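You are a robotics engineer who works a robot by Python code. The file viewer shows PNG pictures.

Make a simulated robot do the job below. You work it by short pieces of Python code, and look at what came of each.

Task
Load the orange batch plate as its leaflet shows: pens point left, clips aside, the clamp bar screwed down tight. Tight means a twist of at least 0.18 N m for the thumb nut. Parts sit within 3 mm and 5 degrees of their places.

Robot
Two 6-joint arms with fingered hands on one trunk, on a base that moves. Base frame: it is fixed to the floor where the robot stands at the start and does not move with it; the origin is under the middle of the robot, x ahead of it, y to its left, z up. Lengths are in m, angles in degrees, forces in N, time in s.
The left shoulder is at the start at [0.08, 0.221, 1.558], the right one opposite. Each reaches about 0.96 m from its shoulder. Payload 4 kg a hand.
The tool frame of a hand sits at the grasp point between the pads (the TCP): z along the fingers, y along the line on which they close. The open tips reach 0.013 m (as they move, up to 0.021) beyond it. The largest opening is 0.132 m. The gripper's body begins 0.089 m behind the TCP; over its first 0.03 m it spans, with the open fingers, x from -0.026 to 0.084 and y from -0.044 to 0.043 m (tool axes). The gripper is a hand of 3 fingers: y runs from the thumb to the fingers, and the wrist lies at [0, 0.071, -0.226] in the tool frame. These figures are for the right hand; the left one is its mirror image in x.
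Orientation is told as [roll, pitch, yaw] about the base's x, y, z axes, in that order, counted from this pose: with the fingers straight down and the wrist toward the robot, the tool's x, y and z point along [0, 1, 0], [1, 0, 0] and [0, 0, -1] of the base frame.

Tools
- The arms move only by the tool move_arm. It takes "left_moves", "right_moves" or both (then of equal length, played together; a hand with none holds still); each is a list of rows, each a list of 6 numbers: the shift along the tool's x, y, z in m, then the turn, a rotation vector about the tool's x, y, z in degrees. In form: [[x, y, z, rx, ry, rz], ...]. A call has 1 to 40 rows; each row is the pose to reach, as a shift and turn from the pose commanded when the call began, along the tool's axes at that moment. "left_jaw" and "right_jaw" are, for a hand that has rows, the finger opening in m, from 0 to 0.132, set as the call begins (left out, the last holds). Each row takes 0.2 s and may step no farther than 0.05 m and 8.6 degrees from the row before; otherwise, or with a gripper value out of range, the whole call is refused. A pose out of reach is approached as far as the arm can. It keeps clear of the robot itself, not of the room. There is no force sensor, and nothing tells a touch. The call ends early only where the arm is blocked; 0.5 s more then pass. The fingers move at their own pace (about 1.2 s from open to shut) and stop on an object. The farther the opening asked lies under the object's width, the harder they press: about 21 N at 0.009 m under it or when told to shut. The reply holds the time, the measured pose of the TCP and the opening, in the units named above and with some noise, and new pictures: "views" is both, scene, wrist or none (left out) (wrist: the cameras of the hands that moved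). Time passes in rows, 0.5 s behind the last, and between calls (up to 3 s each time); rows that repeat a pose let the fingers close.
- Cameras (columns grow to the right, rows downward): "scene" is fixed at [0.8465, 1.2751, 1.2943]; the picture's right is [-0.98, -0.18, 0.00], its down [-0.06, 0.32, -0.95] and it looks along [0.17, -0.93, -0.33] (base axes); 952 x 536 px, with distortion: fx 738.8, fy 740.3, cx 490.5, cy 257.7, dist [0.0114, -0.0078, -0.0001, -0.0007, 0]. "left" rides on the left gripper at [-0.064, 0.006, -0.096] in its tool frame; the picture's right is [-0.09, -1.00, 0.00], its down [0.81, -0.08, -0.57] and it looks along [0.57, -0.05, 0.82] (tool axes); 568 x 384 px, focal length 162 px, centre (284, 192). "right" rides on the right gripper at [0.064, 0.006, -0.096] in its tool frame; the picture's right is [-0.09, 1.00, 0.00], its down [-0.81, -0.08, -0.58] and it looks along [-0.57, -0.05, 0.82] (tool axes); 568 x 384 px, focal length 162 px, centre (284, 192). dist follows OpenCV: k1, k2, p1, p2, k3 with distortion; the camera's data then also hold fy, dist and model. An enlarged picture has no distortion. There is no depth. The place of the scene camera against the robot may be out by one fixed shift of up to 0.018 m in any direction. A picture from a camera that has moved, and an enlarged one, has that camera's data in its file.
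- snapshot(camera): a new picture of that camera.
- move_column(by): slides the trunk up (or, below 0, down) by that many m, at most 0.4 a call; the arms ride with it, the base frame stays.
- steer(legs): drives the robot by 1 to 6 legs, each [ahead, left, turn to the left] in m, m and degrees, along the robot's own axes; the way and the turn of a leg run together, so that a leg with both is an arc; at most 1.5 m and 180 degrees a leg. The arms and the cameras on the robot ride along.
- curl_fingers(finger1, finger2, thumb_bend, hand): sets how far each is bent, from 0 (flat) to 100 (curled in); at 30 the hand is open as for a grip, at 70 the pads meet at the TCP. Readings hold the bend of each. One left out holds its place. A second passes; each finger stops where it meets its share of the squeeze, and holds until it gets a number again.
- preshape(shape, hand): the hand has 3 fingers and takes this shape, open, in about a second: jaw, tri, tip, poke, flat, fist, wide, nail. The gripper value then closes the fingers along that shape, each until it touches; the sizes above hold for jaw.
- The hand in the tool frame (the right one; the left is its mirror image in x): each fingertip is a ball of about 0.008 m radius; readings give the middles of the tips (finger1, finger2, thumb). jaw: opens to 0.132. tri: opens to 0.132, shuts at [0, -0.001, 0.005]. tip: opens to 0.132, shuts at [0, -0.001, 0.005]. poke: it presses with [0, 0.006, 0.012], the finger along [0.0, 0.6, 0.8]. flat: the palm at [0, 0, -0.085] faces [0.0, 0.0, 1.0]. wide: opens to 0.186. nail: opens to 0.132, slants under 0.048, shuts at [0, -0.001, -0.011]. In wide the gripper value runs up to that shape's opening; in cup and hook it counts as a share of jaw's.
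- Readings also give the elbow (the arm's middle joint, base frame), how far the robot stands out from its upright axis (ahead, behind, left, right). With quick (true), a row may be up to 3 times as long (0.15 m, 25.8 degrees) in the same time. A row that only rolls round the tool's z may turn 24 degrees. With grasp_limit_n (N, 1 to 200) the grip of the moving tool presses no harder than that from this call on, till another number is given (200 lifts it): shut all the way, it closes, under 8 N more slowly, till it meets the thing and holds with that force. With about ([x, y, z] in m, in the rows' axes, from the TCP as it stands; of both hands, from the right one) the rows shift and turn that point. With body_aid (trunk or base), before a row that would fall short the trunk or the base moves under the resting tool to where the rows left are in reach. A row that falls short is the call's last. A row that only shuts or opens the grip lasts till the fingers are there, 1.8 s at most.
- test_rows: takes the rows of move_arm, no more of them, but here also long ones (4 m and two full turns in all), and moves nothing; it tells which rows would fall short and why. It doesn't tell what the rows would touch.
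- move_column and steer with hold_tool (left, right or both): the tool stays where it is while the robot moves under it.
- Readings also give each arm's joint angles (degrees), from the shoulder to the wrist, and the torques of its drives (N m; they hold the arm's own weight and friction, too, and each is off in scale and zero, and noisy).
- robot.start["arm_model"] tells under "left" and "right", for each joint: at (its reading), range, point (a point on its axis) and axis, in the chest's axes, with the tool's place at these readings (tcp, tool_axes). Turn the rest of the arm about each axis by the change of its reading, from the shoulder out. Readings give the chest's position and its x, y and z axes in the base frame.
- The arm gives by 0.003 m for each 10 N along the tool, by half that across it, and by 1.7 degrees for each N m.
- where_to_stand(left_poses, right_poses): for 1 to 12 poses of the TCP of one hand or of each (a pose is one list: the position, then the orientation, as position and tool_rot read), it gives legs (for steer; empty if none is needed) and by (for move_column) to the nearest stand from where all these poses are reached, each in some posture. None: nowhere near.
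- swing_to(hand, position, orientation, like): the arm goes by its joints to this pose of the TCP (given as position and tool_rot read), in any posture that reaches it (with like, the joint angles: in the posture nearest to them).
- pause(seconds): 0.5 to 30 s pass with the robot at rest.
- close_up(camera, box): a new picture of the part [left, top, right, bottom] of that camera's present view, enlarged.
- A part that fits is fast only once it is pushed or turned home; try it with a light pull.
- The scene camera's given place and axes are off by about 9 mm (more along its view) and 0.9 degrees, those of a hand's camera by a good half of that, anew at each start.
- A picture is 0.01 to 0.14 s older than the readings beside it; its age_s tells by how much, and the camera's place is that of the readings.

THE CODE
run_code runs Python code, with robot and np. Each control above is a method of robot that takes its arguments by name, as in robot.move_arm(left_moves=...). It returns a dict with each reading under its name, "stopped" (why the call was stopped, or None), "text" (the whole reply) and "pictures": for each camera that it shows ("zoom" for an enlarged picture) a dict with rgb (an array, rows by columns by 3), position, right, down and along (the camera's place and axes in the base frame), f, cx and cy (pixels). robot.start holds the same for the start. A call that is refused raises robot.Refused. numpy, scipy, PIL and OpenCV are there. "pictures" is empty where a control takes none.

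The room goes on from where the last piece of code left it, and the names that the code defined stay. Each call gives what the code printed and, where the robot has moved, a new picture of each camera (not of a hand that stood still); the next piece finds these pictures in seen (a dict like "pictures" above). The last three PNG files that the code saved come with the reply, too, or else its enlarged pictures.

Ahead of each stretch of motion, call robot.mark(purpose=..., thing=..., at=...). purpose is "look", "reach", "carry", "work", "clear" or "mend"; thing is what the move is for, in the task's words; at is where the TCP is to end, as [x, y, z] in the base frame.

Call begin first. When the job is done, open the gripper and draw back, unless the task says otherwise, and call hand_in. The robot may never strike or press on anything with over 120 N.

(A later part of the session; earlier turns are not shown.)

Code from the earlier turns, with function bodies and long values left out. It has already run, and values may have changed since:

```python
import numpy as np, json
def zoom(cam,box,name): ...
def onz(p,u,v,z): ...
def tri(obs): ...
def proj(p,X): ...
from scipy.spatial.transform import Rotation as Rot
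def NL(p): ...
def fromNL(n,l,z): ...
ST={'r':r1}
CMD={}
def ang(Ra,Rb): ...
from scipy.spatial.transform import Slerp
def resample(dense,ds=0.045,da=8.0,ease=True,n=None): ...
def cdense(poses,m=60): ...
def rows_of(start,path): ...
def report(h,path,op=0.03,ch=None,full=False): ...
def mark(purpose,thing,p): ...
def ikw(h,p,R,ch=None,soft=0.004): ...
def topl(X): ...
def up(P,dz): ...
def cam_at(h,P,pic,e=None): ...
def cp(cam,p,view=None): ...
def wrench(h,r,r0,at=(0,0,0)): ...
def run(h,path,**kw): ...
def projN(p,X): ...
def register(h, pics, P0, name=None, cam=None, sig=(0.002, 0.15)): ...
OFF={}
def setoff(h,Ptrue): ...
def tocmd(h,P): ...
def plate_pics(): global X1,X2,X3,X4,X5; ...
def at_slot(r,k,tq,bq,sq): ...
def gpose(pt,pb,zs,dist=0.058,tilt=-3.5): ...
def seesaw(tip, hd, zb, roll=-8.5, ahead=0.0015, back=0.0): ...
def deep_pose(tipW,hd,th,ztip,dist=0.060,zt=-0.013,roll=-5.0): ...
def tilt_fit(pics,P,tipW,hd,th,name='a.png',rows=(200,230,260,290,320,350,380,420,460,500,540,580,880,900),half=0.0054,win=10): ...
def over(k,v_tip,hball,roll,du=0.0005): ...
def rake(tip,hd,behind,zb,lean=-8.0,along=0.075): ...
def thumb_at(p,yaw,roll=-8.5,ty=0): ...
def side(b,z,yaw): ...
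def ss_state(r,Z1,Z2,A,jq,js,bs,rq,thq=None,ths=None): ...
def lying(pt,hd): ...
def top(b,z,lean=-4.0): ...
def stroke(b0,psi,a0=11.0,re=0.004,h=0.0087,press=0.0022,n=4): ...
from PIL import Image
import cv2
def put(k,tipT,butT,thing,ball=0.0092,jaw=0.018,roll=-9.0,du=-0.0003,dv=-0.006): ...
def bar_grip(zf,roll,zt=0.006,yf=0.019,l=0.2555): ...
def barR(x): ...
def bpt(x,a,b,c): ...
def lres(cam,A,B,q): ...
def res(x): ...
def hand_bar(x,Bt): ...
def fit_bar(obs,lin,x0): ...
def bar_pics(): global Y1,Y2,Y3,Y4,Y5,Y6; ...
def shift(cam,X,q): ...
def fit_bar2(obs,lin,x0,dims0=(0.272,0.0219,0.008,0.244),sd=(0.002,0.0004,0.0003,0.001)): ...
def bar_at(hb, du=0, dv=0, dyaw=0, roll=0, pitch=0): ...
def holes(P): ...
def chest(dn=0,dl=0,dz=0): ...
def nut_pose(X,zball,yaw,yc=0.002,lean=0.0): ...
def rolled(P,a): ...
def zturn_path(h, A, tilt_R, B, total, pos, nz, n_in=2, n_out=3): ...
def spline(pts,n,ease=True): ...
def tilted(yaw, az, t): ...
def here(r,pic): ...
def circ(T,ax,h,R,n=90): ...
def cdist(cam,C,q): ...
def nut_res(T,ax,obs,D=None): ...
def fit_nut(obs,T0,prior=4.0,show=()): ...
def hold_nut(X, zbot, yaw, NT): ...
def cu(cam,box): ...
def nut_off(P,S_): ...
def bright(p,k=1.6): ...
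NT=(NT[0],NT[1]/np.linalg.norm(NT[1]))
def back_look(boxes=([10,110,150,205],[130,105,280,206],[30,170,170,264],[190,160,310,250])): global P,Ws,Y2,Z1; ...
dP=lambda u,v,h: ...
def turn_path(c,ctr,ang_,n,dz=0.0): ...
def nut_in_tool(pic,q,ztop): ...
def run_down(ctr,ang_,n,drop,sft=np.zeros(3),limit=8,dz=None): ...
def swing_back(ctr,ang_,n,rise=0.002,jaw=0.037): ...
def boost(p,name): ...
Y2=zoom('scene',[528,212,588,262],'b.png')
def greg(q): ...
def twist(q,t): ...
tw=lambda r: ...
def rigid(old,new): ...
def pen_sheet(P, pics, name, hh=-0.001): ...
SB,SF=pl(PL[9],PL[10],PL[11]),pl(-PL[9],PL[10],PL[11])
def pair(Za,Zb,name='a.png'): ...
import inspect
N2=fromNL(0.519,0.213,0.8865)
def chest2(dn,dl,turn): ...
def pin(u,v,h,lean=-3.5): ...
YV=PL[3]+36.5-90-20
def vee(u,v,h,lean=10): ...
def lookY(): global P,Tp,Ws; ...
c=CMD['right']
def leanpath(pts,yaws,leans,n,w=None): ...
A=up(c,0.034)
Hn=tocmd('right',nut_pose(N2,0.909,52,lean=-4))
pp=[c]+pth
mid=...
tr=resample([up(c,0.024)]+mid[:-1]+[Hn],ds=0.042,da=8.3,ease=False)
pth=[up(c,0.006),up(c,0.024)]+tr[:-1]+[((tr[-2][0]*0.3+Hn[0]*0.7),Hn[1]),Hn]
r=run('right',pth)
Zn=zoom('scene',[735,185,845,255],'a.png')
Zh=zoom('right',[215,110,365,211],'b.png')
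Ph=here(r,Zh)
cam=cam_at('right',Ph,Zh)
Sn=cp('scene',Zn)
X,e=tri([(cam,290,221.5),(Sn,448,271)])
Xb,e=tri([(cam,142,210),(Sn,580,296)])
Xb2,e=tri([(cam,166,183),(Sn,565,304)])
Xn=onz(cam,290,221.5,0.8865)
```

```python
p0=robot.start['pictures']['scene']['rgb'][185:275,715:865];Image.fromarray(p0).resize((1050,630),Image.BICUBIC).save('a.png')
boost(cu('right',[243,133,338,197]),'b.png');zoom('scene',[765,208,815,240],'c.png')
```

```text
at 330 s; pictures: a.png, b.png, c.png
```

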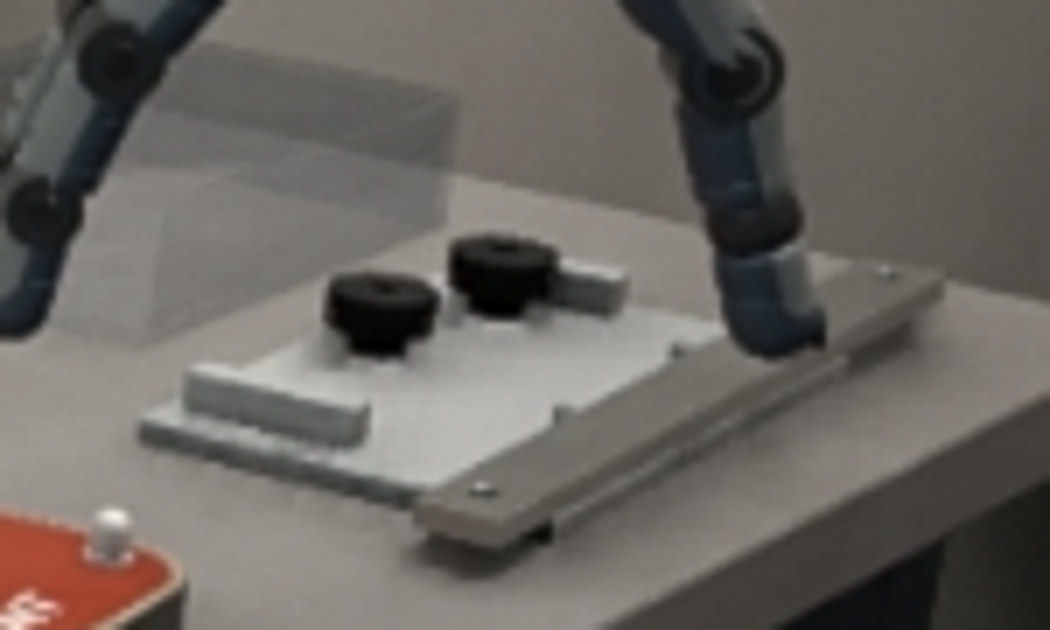

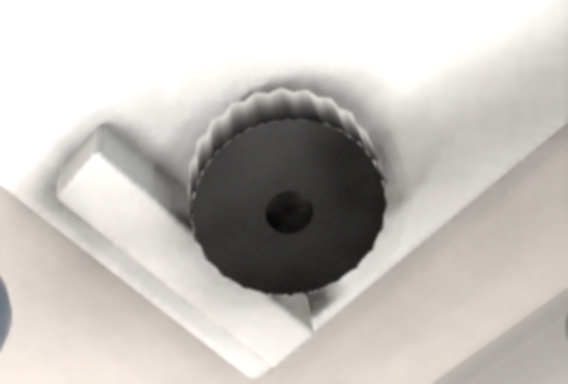

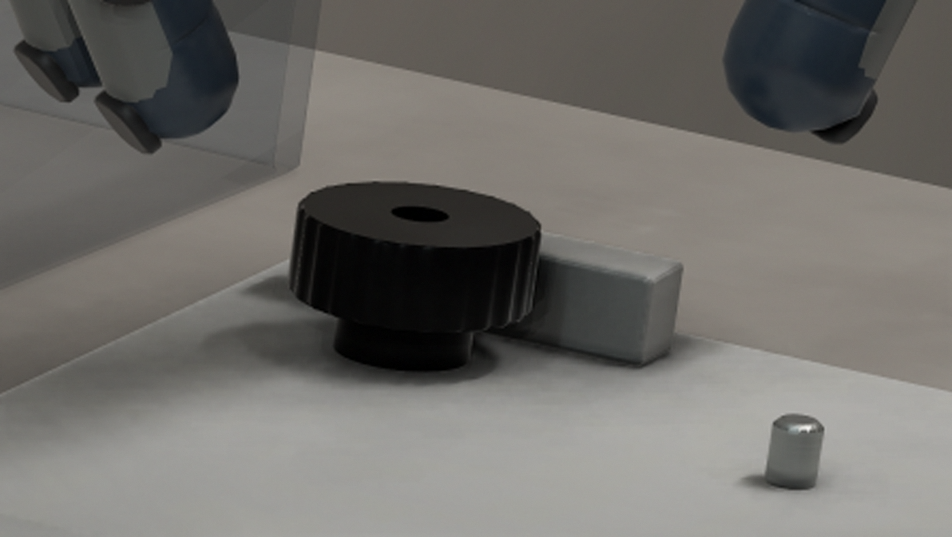

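```python
Zq=cu('right',[243,133,338,197]);cq=cam_at('right',Ph,Zq);Zs2=cu('scene',[765,208,815,240]);s2=cp('scene',Zs2)
Xn,e=tri([(cq,290,211),(s2,420,213)]);print(NL(Xn),e)
s2=shift(s2,Xn,(420,213))
for a,b in (((99,153),(655,279)),((57,193),(682,263)),((106,123),(644,366))):
    Y,e=tri([(cq,*a),(s2,*b)]);print(NL(Y-Xn)*1e3,e)
zb=0.8805
BK=[onz(cq,*q,zb) for q in ((99,153),(315,329),(255,379),(57,193))]
for Y in BK: print((NL(Y-Xn)*1e3).round(1))
for y in (150,160,164,170):
    for z in (0.882,0.909,0.935):
        q=ikw('right',*nut_pose(Xn,z,y,lean=-3));print(y,z,None if q is None else q.round(0))
c=CMD['right'];H2=nut_pose(Xn,0.905,164,lean=-3)
pth=leanpath([c[0],H2[0]],[52,164],[-4,-3],7)
print(robot.test_rows(right_moves=rows_of(c,pth+[up(pth[-1],-0.023),up(pth[-1],0.03)]))['text'])
```

```text
[0.5182 0.2135 0.8871] [0.0001876448929966963, 0.00018764489299659233]
[-23.2845 -14.843   -6.4227] [0.0005728700201488996, 0.0005728700201488702]
[-23.054  -23.4987  -6.3772] [0.00017051601428305868, 0.00017051601428301493]
[-23.2612 -14.7309 -17.666 ] [0.0008312738838536903, 0.0008312738838537441]
[-22.7 -14.7  -6.6]
[ 21.6 -12.8  -6.6]
[ 21.9 -26.3  -6.6]
[-22.8 -23.5  -6.6]
150 0.882 [  -8.   -9.    0.   94.  -22.  -54. -141.]
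150 0.909 [  -8.  -10.    0.   99.  -21.  -58. -143.]
150 0.935 [  -8.  -10.    0.  104.  -20.  -62. -145.]
160 0.882 [  -6.  -10.    0.   95.  -14.  -51. -155.]
160 0.909 [  -6.  -10.    0.  100.  -14.  -55. -157.]
160 0.935 [  -6.  -10.    0.  104.  -13.  -59. -158.]
164 0.882 [  -6.  -10.    0.   95.  -11.  -49. -161.]
164 0.909 [  -6.  -10.    0.  100.  -10.  -54. -162.]
164 0.935 [  -5.  -11.    0.  105.  -10.  -58. -163.]
170 0.882 [  -4.  -10.    0.   95.   -6.  -48. -170.]
170 0.909 [  -4.  -10.    0.  100.   -5.  -53. -171.]
170 0.935 [  -4.  -11.    0.  105.   -5.  -57. -172.]
every row is in reach
right fingertips at the last pose, as now bent (base frame): [[0.508, -0.114, 0.937], [0.527, -0.099, 0.937], [0.57, -0.176, 0.934]]
at 330 s; pictures: scene, 1124_zoom.png, 1125_zoom.png
```

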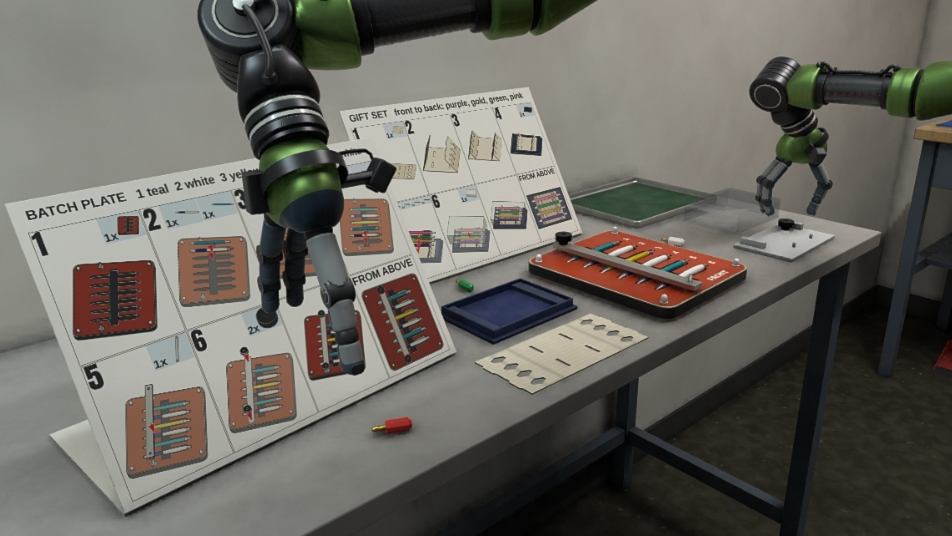

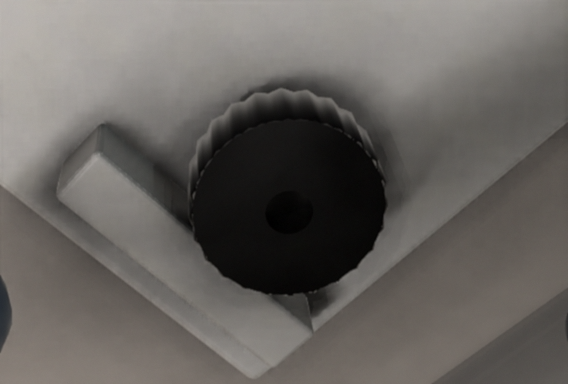

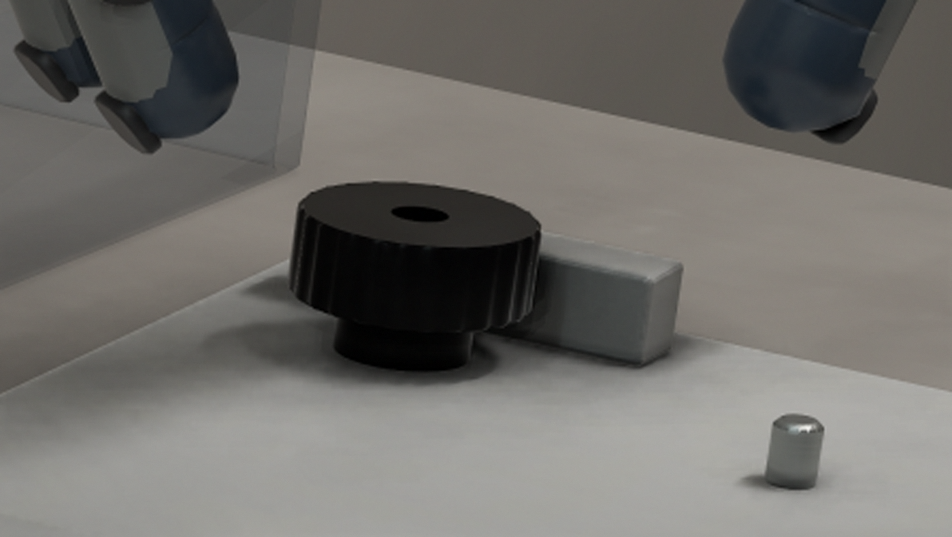

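```python
setoff('right',Ph);OFF['right']=(OFF['right'][0],np.eye(3))
Xg=Xn+fromNL(0,0.0015,0);H2=tocmd('right',nut_pose(Xg,0.902,166,lean=-3))
pth=leanpath([c[0],H2[0]],[52.3,166],[-3.6,-3],7,w=[0.6,1,1,1,1,0.9,0.45]);pth[-1]=H2
mark('reach','second thumb nut',nut_pose(Xg,0.8826,166,lean=-3)[0])
r=run('right',pth,jaw=0.033);r0=r;print(r['right_fingertips'])
Zh=zoom('right',[235,120,355,201],'b.png');Zn=zoom('scene',[755,195,825,240],'a.png')
```

```text
t 331.7 stopped None right [0.5231 0.2159 0.9077] rot [0.0, -2.9, 129.3] w 0.0327 q [-6.3, -10.4, 0.0, 99.0, -9.9, -52.7, -163.3] trunk 0.029
   err tool [ 0.5 -1.3 -0.5] [ 0.1  -0.01  0.2 ]
[[0.0124, 0.0244, 0.0054], [-0.012, 0.0247, 0.0049], [0.0002, -0.0255, 0.0045]]
at 332 s; pictures: scene, right, b.png, a.png
```

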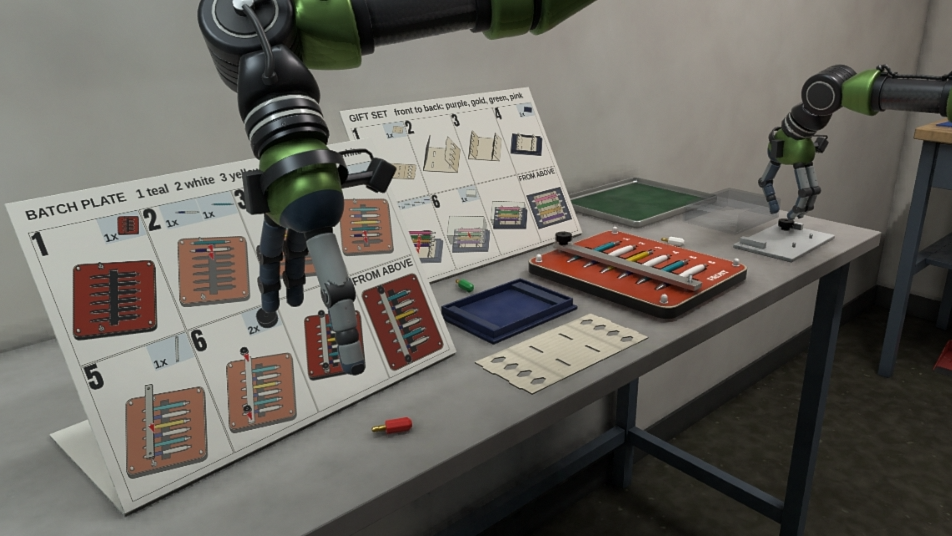

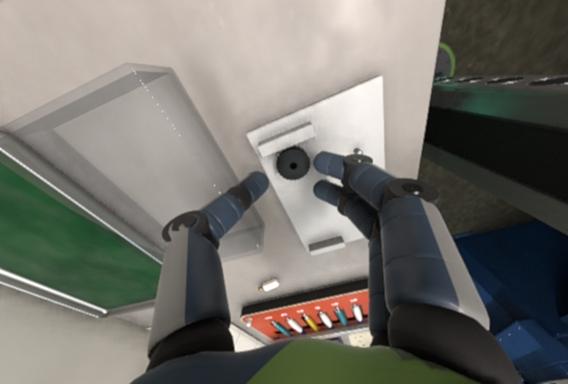

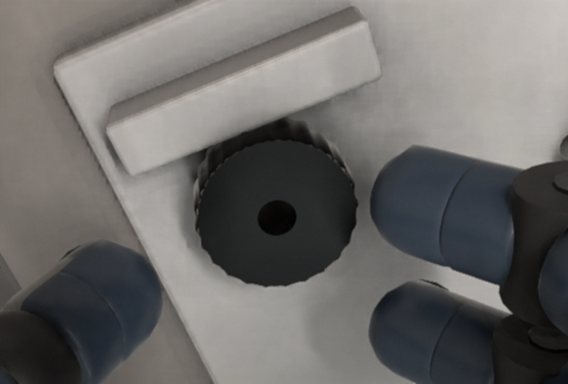

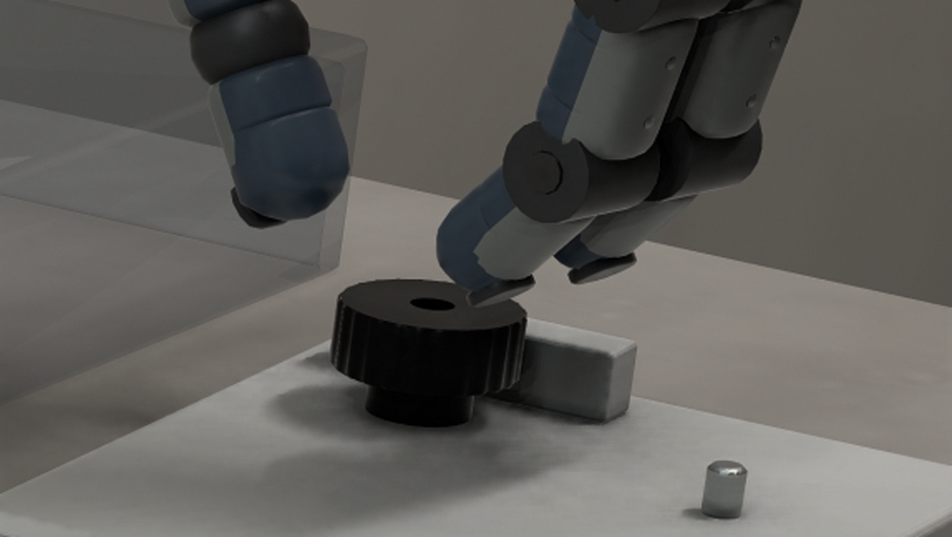

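```python
Ph=here(r,Zh);cam=cam_at('right',Ph,Zh);Sn=cp('scene',Zn)
print(NL(Ph[0]),NL(Ph[0]-CMD['right'][0]))
X,e=tri([(cam,277,217),(Sn,432,304)]);print('nut',NL(X),e)
Xn=onz(cam,277,217,0.8871);print(NL(Xn),'dia',np.linalg.norm(onz(cam,197,215,0.8871)-onz(cam,357,215,0.8871)))
BK=[onz(cam,*q,0.8806) for q in ((130,174),(381,76),(361,22),(108,127))]
for Y in BK: print((NL(Y-Xn)*1e3).round(1))
for t in r['right_fingertips']: print('tip',(NL(Ph[0]+Ph[1]@np.array(t)-Xn)*1e3).round(1))
# ball middles as the camera sees them
for q,t in zip(((426,200),(420,335),(104,298)),r['right_fingertips']): print(proj(cam,Ph[0]+Ph[1]@np.array(t)).round(0),q)
```

```text
[0.5234 0.2154 0.9066] [ 0.0015 -0.0013 -0.0007]
nut [0.5189 0.2124 0.8865] [0.0003056032982327665, 0.0003056032982325186]
[0.5192 0.2122 0.8871] dia 0.027203110120163788
[ 21.5 -13.5  -6.5]
[-23.  -14.5  -6.5]
[-21.9 -23.7  -6.5]
[ 21.5 -22.3  -6.5]
tip [-22.7  -2.9  15.4]
tip [-17.   20.8  15.9]
tip [28.7 -3.2 13.7]
[428. 196.] (426, 200)
[423. 334.] (420, 335)
[107. 297.] (104, 298)
at 332 s; pictures: none, as the robot has not moved
```

```python
setoff('right',Ph);OFF['right']=(OFF['right'][0],np.eye(3))
nn=fromNL(0.259,0.966,0);G2=tocmd('right',nut_pose(Xn+nn*0.0013,0.8826,165,yc=0.0016,lean=-2.5));print(NL(G2[0]-CMD['right'][0]))
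pth=[up(G2,0.013),up(G2,0.004),G2]
r=run('right',pth);print(r['right_fingertips'],wrench('right',r,r0)[0])
Zh=zoom('right',[235,120,355,221],'b.png');Zn=zoom('scene',[755,195,825,240],'a.png')
```

```text
[-0.0022 -0.0023 -0.0199]
t 333.0 stopped None right [0.5202 0.2105 0.8885] rot [0.0, -2.4, 128.6] w 0.0328 q [-6.0, -10.5, 0.0, 95.8, -11.0, -48.9, -161.6] trunk 0.029
   err tool [ 3.6 -1.4 -1.2] [ 0.1  0.  -0.1]
[[0.0124, 0.0244, 0.0054], [-0.012, 0.0247, 0.0049], [0.0002, -0.0255, 0.0045]] [-0.5 -0.4 -0.2]
at 333 s; pictures: scene, right, b.png, a.png
```

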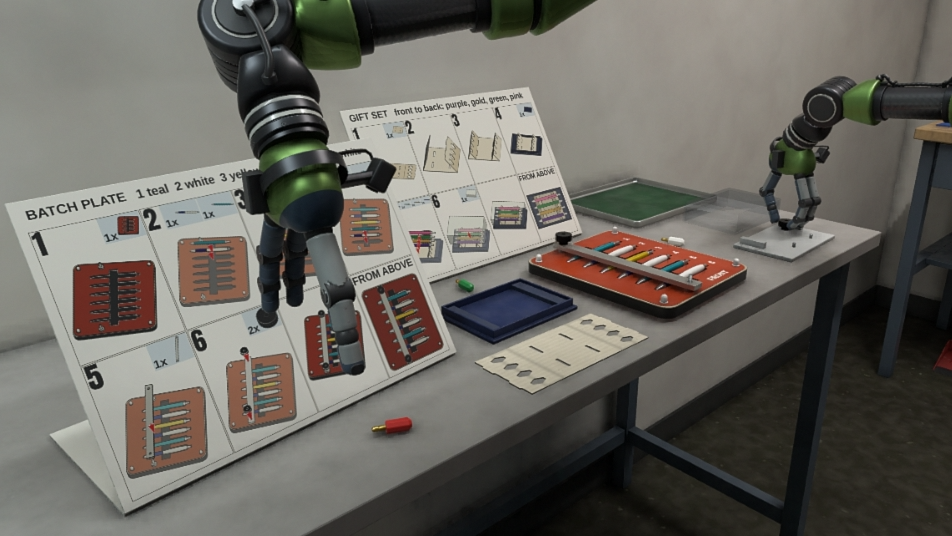

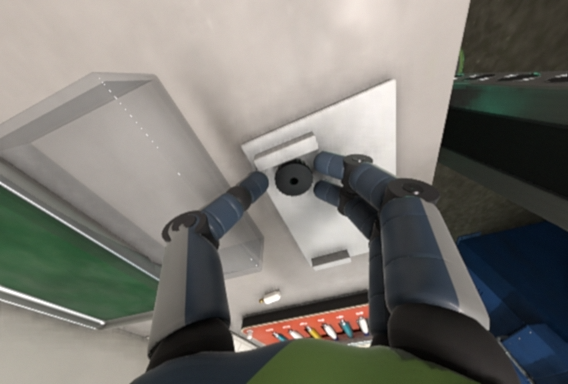

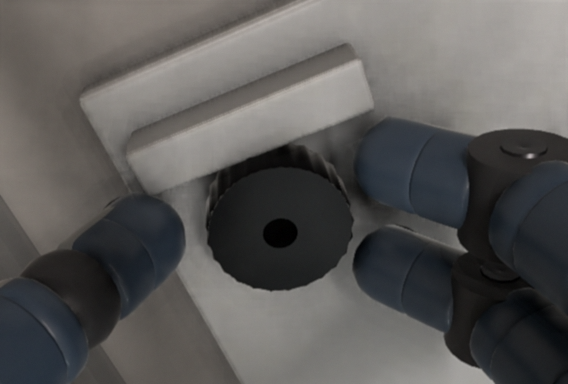

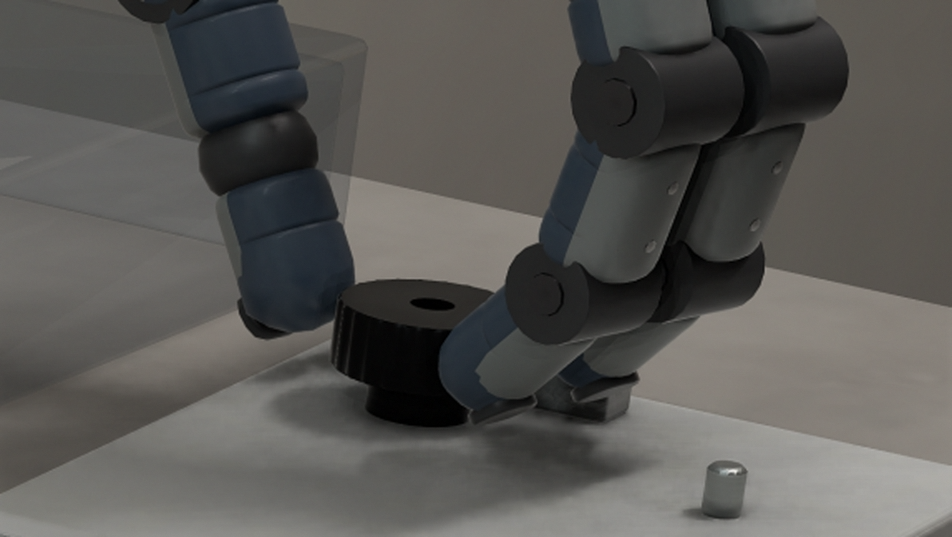

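```python
Ph=here(r,Zh);cam=cam_at('right',Ph,Zh)
print(NL(Ph[0]),NL(Ph[0]-CMD['right'][0]))
X,e=tri([(cam,280,232.5),(Sn,432,304)]);print('nut',NL(X),e)
Xn=onz(cam,280,232.5,0.8871);print(NL(Xn),'dia',np.linalg.norm(onz(cam,207,230,0.8871)-onz(cam,354,230,0.8871)),'in tool',Ph[1].T@(Xn-Ph[0])*1e3)
for q in ((148,196),(374,110)): print((NL(onz(cam,*q,0.8806)-Xn)*1e3).round(1))
for t in r['right_fingertips']: print('tip',(NL(Ph[0]+Ph[1]@np.array(t)-Xn)*1e3).round(1))
```

```text
[0.5209 0.2115 0.8877] [ 0.0012 -0.0029  0.0003]
nut [0.5191 0.2113 0.8861] [5.022751605542365e-06, 5.022751605581733e-06]
[0.519  0.2106 0.8871] dia 0.027744282406357547 in tool [1.3218 1.6499 0.675 ]
[ 21.7 -13.2  -6.5]
[-23.  -14.   -6.5]
tip [-25.   -4.8  -3.8]
tip [-19.   18.9  -3.3]
tip [26.3 -5.9 -5. ]
at 333 s; pictures: none, as the robot has not moved
```

```python
c=up(CMD['right'],-0.001);r=run('right',[c],jaw=0.0,grasp_limit_n=12,views='wrist');print(r['right_fingertips'],wrench('right',r,r0)[0])
Zg=zoom('right',[255,125,345,215],'b.png');Zn=zoom('scene',[755,195,825,240],'a.png')
```

```text
t 333.9 stopped None right [0.5203 0.2119 0.887 ] rot [0.0, -2.4, 128.5] w 0.0199 q [-6.0, -10.4, 0.0, 95.5, -11.1, -48.8, -161.5] trunk 0.029
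   err tool [ 2.2 -1.2 -0.7] [ 0.1  0.  -0. ]
[[0.0116, 0.0181, 0.006], [-0.0122, 0.0169, 0.0061], [0.0, -0.02, 0.0037]] [-0.6  0.7 -1.1]
at 334 s; pictures: scene, right, b.png, a.png
```

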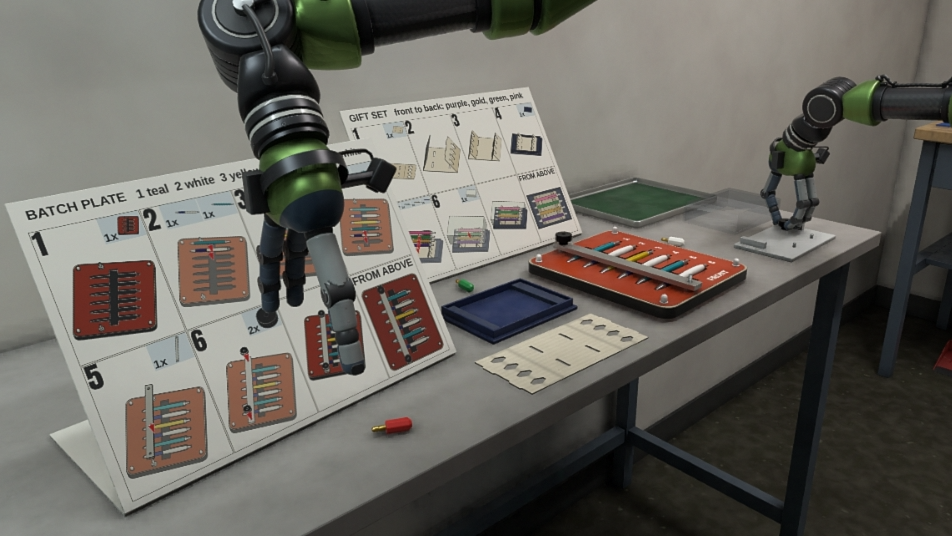

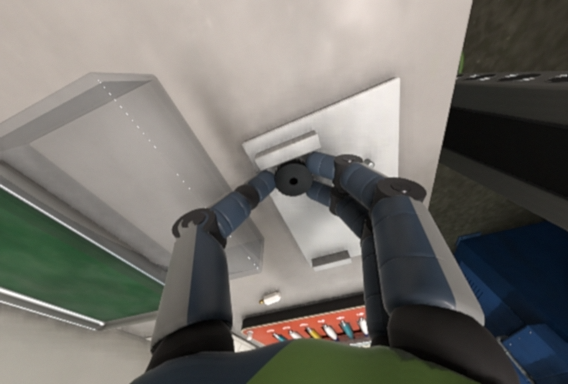

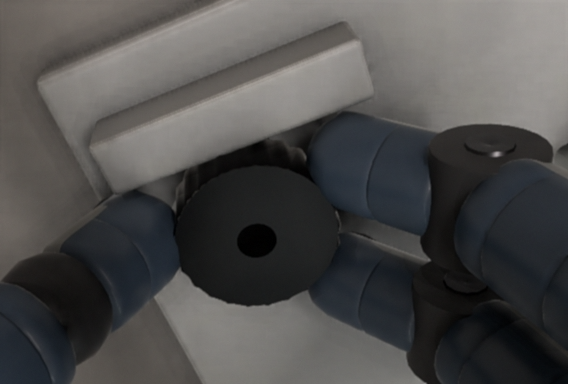

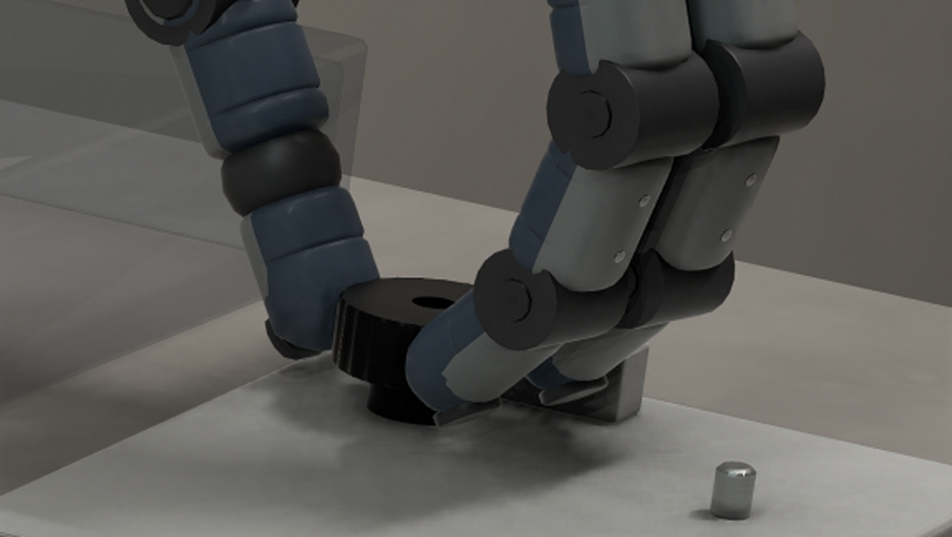

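```python
c=CMD['right'];Ph=here(r,Zg);cam=cam_at('right',Ph,Zg);Xn=onz(cam,257,240.5,0.8865);print(Ph[1].T@(Xn-Ph[0])*1e3,Ph[1].T@np.array([0,0,1.]))
NT1=NT;NT=(Ph[1].T@(Xn-Ph[0]),Ph[1].T@np.array([0,0,1.]))
for y in (205,210,215,220):
    print(y,ikw('right',*hold_nut(SF,0.915,y,NT)).round(0))
OFF['right']=(fromNL(0,-0.002,0.0005),np.eye(3))
H3=tocmd('right',hold_nut(SF,SF[2]+0.028,214,NT));print(NL(H3[0]))
A1=(c[0]+fromNL(0,0.001,0.004),c[1]);A2=(c[0]+fromNL(0,0.004,0.020),c[1])
sl=Slerp([0,1],Rot.from_matrix([c[1],H3[1]]))
pth=[A1]+resample(cdense([A1,A2,(fromNL(0.513,0.26,0.94),sl(0.12).as_matrix()),(fromNL(0.49,0.42,0.958),sl(0.52).as_matrix()),(fromNL(0.465,0.58,0.96),sl(0.9).as_matrix()),H3]),ds=0.042,da=7)
report('right',pth,full=True);print(robot.test_rows(right_moves=rows_of(c,pth))['text'])
```

```text
[1.4286 1.4493 0.2639] [ 0.0002  0.0423 -0.9991]
205 [ -63.   11.    0.   79.  -21.  -59. -143.]
210 [ -63.   11.    0.   80.  -18.  -57. -149.]
215 [ -62.   10.    0.   80.  -14.  -55. -156.]
220 [ -62.   10.    0.   81.  -11.  -54. -162.]
[0.4579 0.642  0.9549]
[0.52  0.215 0.89 ] [  0.  -2. 165.] [  -6.  -10.    0.   96.  -11.  -49. -162.]
[0.52  0.22  0.911] [ -0.  -2. 166.] [  -7.  -11.    0.  100.  -10.  -53. -163.]
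[0.514 0.251 0.937] [ -0.  -2. 170.] [ -12.  -12.    0.  105.  -10.  -57. -163.]
[0.508 0.291 0.947] [ -0.  -2. 175.] [ -18.  -12.    0.  107.  -11.  -59. -161.]
[0.503 0.332 0.952] [ -0.  -2. 180.] [ -25.  -12.    0.  108.  -12.  -60. -160.]
[0.497 0.374 0.956] [ -0.  -2. 185.] [ -32.  -11.    0.  107.  -13.  -61. -158.]
[0.491 0.415 0.958] [ -0.  -2. 190.] [ -38.   -9.    0.  106.  -14.  -62. -157.]
[0.484 0.456 0.959] [ -0.  -2. 195.] [ -44.   -6.    0.  104.  -14.  -62. -156.]
[0.478 0.497 0.959] [ -0.  -2. 200.] [ -49.   -4.    0.  101.  -15.  -63. -155.]
[0.471 0.539 0.96 ] [  0.  -2. 204.] [ -53.   -0.    0.   97.  -15.  -62. -156.]
[0.465 0.58  0.96 ] [  0.  -2. 209.] [ -57.    4.    0.   93.  -14.  -62. -156.]
[0.46  0.621 0.957] [  0.  -2. 212.] [ -61.    8.    0.   87.  -15.  -60. -156.]
[0.458 0.642 0.955] [  0.  -2. 214.] [ -62.   10.    0.   84.  -15.  -59. -155.]
right 13 rows, joint margin 9.4 {'wall': 0.405, 'leaf2': 0.29, 'leaf1': 0.342, 'box': 0.029, 'nuts': -0.012, 'studs': 0.034}
every row is in reach
right fingertips at the last pose, as now bent (base frame): [[0.73, 0.23, 0.951], [0.732, 0.254, 0.951], [0.769, 0.24, 0.951]]
at 334 s; pictures: scene
```

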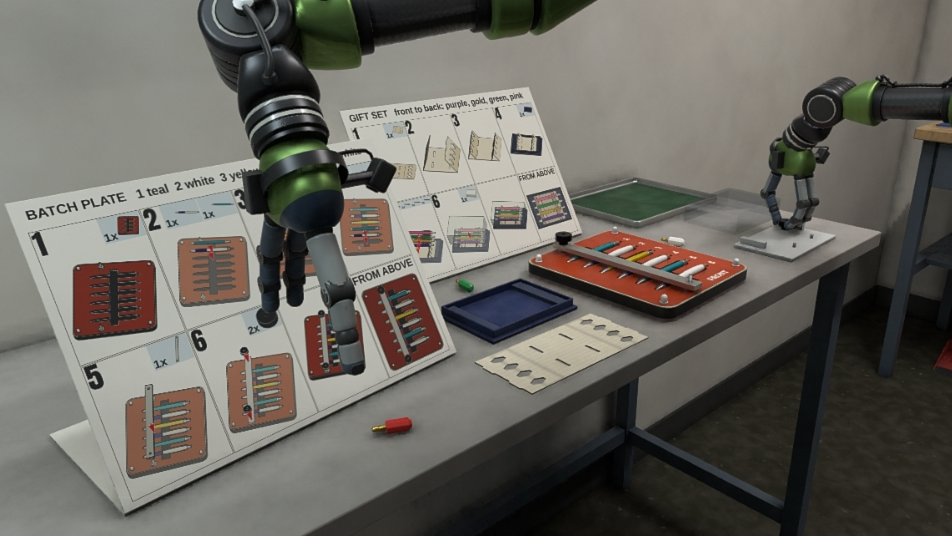

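```python
YF=223;H3=tocmd('right',hold_nut(SF,SF[2]+0.028,YF,NT));sl=Slerp([0,1],Rot.from_matrix([c[1],H3[1]]))
pth=[A1]+resample(cdense([A1,A2,(fromNL(0.513,0.26,0.94),sl(0.10).as_matrix()),(fromNL(0.49,0.42,0.958),sl(0.52).as_matrix()),(fromNL(0.465,0.58,0.96),sl(0.9).as_matrix()),H3]),ds=0.042,da=7)
report('right',pth);mark('carry','second thumb nut',hold_nut(SF,0.9013,YF,NT)[0])
r=run('right',pth);r0=r;print(r['right_fingertips'],r['right_joint torques'])
Z1=zoom('right',[255,125,345,215],'a.png');Y1=zoom('scene',[655,215,735,295],'b.png')
```

```text
right 13 rows, joint margin 5.0 {'wall': 0.405, 'leaf2': 0.291, 'leaf1': 0.339, 'box': 0.029, 'nuts': -0.012, 'studs': 0.034}
t 337.2 stopped None right [0.462  0.6393 0.9565] rot [0.0, -2.3, -173.7] w 0.0199 q [-61.7, 10.2, 0.0, 84.5, -8.4, -57.7, -166.3] trunk 0.029
   err tool [ 5.  -1.4 -1.7] [ 0.12 -0.02  0.2 ]
[[0.0115, 0.0186, 0.0049], [-0.012, 0.0155, 0.0041], [0.0002, -0.0169, 0.0035]] [0.13, 13.88, -0.04, 7.58, -0.02, 0.56, -0.15]
at 337 s; pictures: scene, right, a.png, b.png
```

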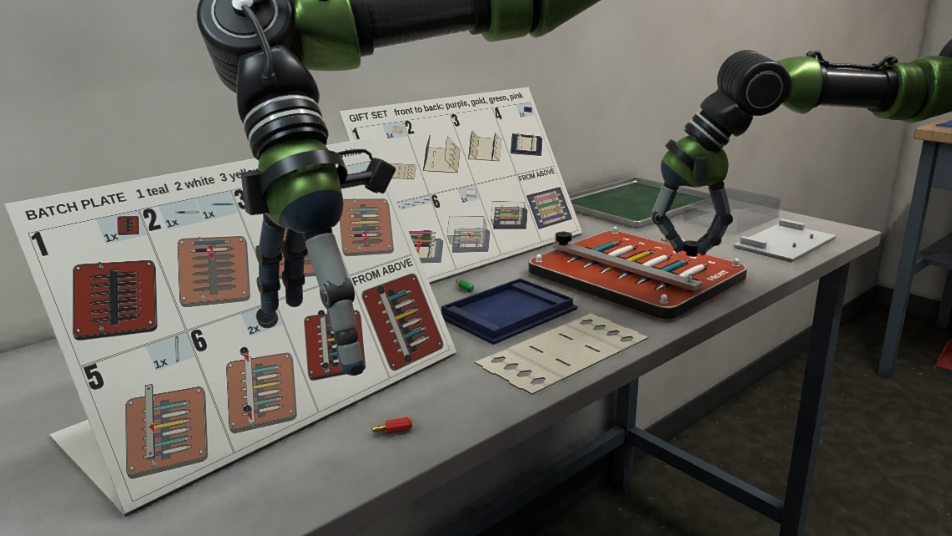

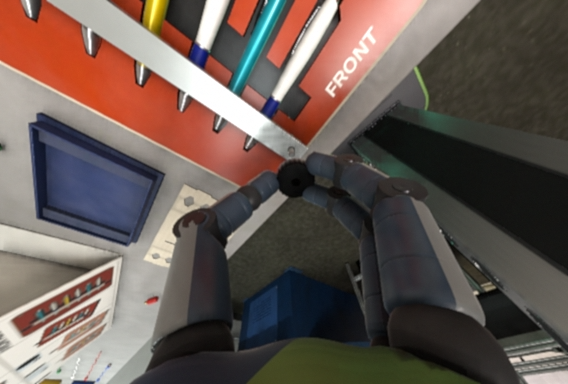

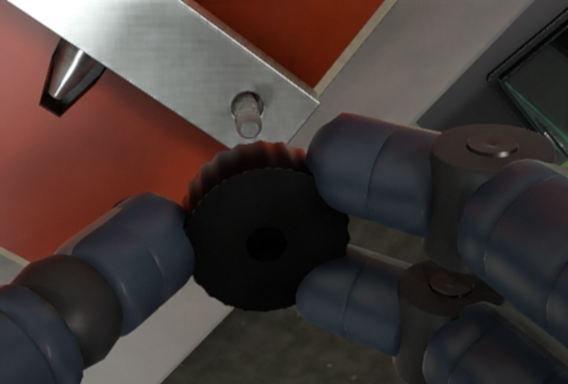

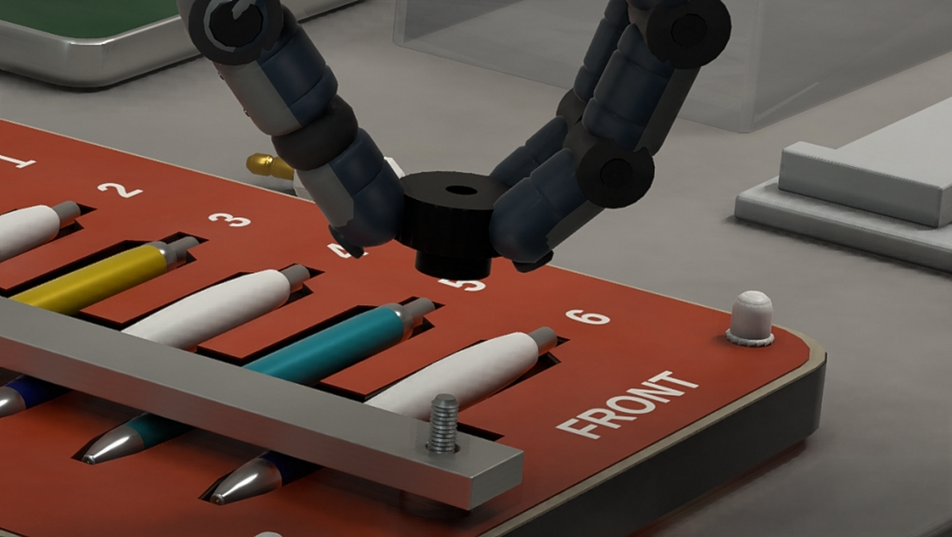

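```python
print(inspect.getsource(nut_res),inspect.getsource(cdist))
Ws=[cu('right',b) for b in ([0,10,200,145],[130,40,300,155],[270,0,440,115],[240,80,390,181],[150,110,300,211])]
P=register('right',[bright(w,1.3) for w in Ws],here(r,Ws[0]));print(NL(P[0]),NL(P[0]-CMD['right'][0]),Rot.from_matrix(P[1]@CMD['right'][1].T).as_rotvec(degrees=True))
Zk=cu('right',[265,140,330,204]);Yk=cu('scene',[668,235,718,290])
f=lambda p,g:(255*np.clip(cv2.GaussianBlur(p['rgb'],(0,0),1.0)/g,0,1)**0.55).astype(np.uint8)
Image.fromarray(f(Zk,130)).resize((1136,768),Image.BICUBIC).save('a.png');Image.fromarray(f(Yk,150)).save('b.png');print(Zk['rgb'].shape,Yk['rgb'].shape)
```

```text
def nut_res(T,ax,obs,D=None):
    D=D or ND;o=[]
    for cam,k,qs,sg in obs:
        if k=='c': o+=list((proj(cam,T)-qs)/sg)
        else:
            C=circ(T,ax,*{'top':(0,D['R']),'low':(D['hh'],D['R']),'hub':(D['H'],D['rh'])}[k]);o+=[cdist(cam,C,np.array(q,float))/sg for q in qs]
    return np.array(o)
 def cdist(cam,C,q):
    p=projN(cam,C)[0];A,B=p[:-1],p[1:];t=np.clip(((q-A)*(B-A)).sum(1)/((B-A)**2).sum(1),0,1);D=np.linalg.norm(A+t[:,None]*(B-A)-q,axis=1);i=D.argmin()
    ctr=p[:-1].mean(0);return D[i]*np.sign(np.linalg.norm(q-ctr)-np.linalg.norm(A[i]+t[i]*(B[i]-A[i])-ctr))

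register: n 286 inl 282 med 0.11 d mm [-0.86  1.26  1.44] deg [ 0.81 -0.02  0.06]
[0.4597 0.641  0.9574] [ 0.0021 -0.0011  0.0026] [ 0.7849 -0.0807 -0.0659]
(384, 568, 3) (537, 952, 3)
at 337 s; pictures: a.png, b.png
```

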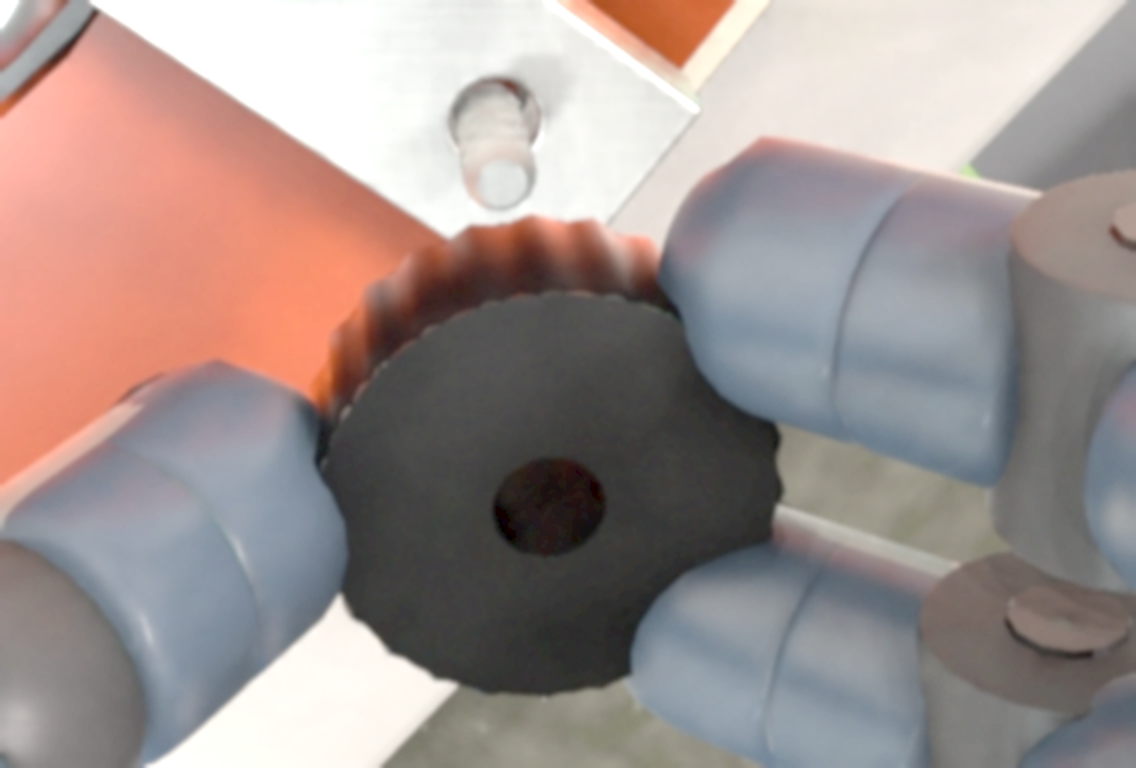

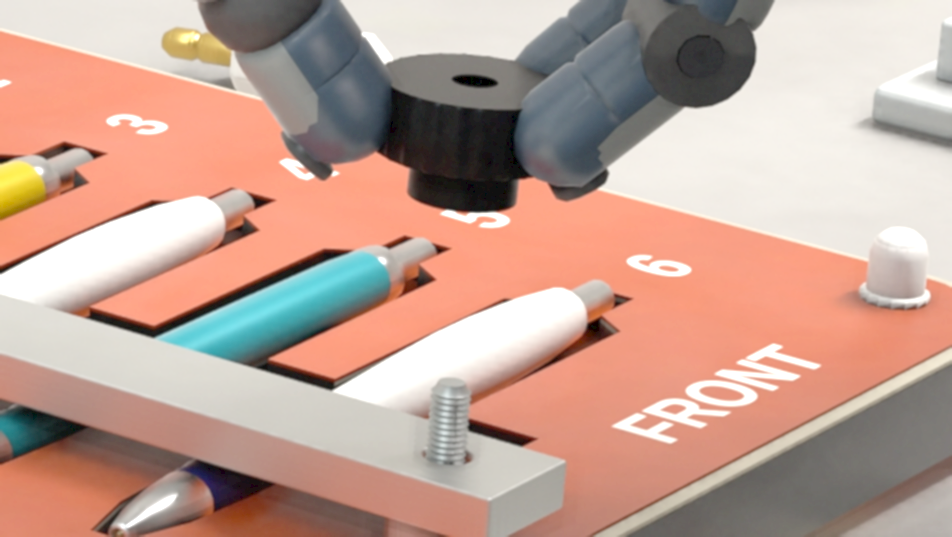

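```python
ch_=cam_at('right',P,Zk);Xs=onz(ch_,503/2,183/2,SF[2]);print('stud seen - SF',(topl(Xs)-topl(SF))*1e3)
cs=cp('scene',Yk);Xt,e=tri([(ch_,503/2,183/2),(cs,450,383)]);print('tri',(topl(Xt)-topl(SF))*1e3,e)
cs=shift(cs,Xs,(450,383));h2=lambda L:[(a/2,b/2) for a,b in L]
obs=[(ch_,'c',np.array([549.5/2,507/2]),0.7),(ch_,'top',h2([(560,292),(470,307),(400,350),(345,413),(640,304),(779,450),(780,490),(545,694),(440,675),(385,640),(600,686)]),1.0),
     (ch_,'low',h2([(533,218),(468,228),(412,255),(365,290),(598,221),(650,240),(330,335)]),1.5),
     (cs,'c',np.array([475,80.5]),1.0),(cs,'top',[(455,54),(420,55),(392,64),(500,58),(440,103),(480,108),(410,95)],1.0),(cs,'low',[(400,164),(440,175),(480,180),(505,178)],1.2),(cs,'hub',[(420,203),(450,209),(480,210),(505,207)],1.0)]
T,ax=fit_nut(obs,P[0],show=[(ch_,'a.png',2),(cs,'b.png',1)])
NT=(P[1].T@(T-P[0]),P[1].T@ax);print(NT);SF2=Xs;nut_off(P,SF2)
```

```text
stud seen - SF [-0.4615  0.0694  0.    ]
tri [-0.157   0.2127  0.0551] [0.00032539427909548377, 0.00032539427909542484]
top [0.4578 0.6385 0.957 ] tilt toward N,L [ 1.4 -1.8] +- [0.4 0.3] [ 0.3 -2.   0.6  1.5  0.1  0.7  0.4  1.9  1.4  2.2  1.9  1.1  2.   0.4  1.1  1.1  2.5  1.3  1.4  3.9 -2.7 -0.6 -0.2  0.1 -2.9 -0.3  1.2  1.8  0.1 -0.6  0.7  1.8  0.2
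  0.2 -1.8 -2.6 -1.5  0.3 -0.5]
(array([0.0005, 0.0031, 0.0006]), array([ 0.0263,  0.043 , -0.9987]))
nut underside - stud top (u,v,h) [ 0.4  1.  29.8] tilt [ 1.4 -1.8]
at 337 s; pictures: a.png, b.png
```

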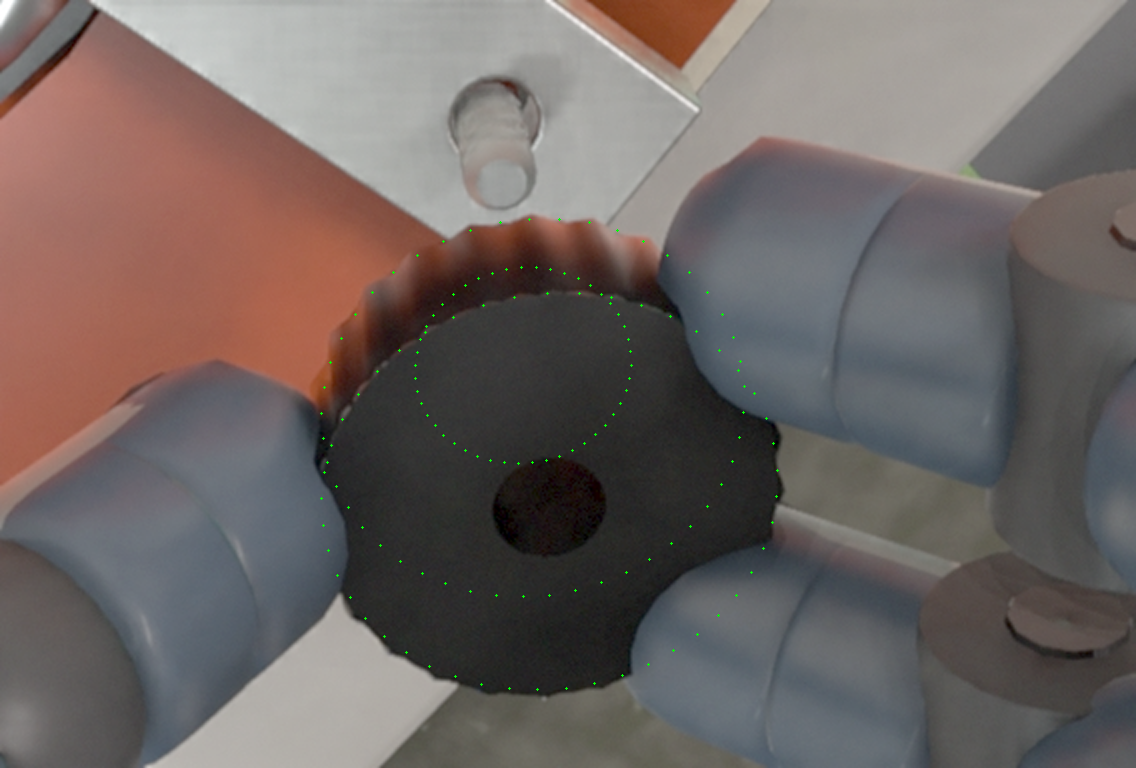

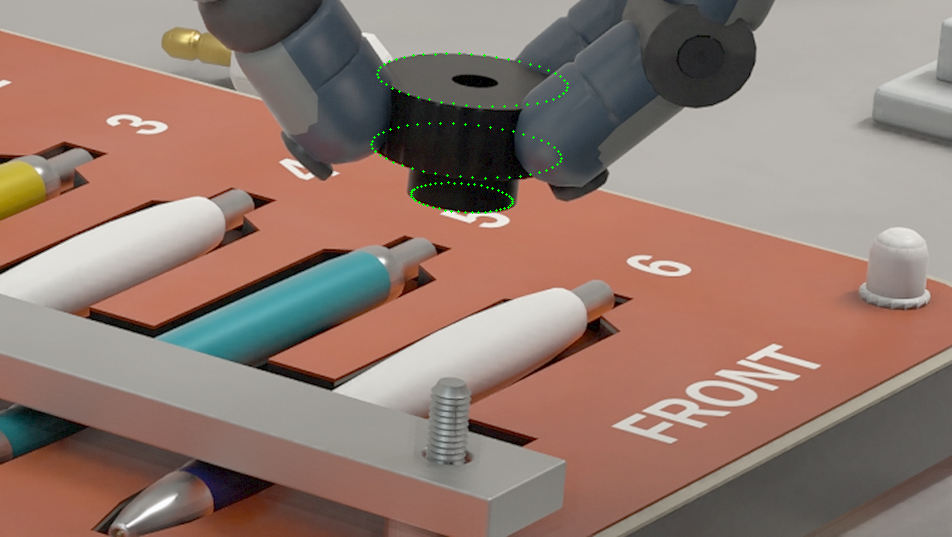

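```python
setoff('right',P);SF2=Xs+0.4*(SF-Xs)
G=tocmd('right',hold_nut(SF2,SF[2]+0.0025,YF,NT));print(NL(G[0]-CMD['right'][0]),ang(G[1],CMD['right'][1]))
r=run('right',[up(G,0.016),up(G,0.005),G]);r1=r
def front_look(boxes=([0,10,200,145],[130,40,300,155],[270,0,440,115],[240,80,390,181],[120,120,270,221])):
    global Ws,P,Z1,Y2
    Ws=[cu('right',b) for b in boxes]
    P=register('right',[bright(w,1.3) for w in Ws],here(ST['r'],Ws[0]));print(NL(P[0]),NL(P[0]-CMD['right'][0]));nut_off(P,SF2)
    Z1=cu('right',[265,140,330,204]);Y2=cu('scene',[668,245,718,290]);Image.fromarray(f(Z1,130)).save('a.png');Image.fromarray(f(Y2,150)).save('b.png')
front_look()
```

```text
[-0.0006 -0.0004 -0.0273] 2.2807307878073906
t 338.2 stopped None right [0.4587 0.6387 0.9286] rot [2.0, -2.6, -173.7] w 0.0199 q [-62.8, 10.7, 0.0, 79.3, -11.4, -54.0, -164.3] trunk 0.029
   err tool [ 3.3  0.8 -0.9] [ 0.03 -0.29  0.2 ]
register: n 216 inl 214 med 0.098 d mm [-1.06  1.73  1.21] deg [0.52 0.15 0.04]
[0.4571 0.64   0.9298] [ 0.0001 -0.0016  0.0022]
nut underside - stud top (u,v,h) [-2.2 -0.4  2.2] tilt [0.3 0. ]
at 338 s; pictures: scene, right, a.png, b.png
```

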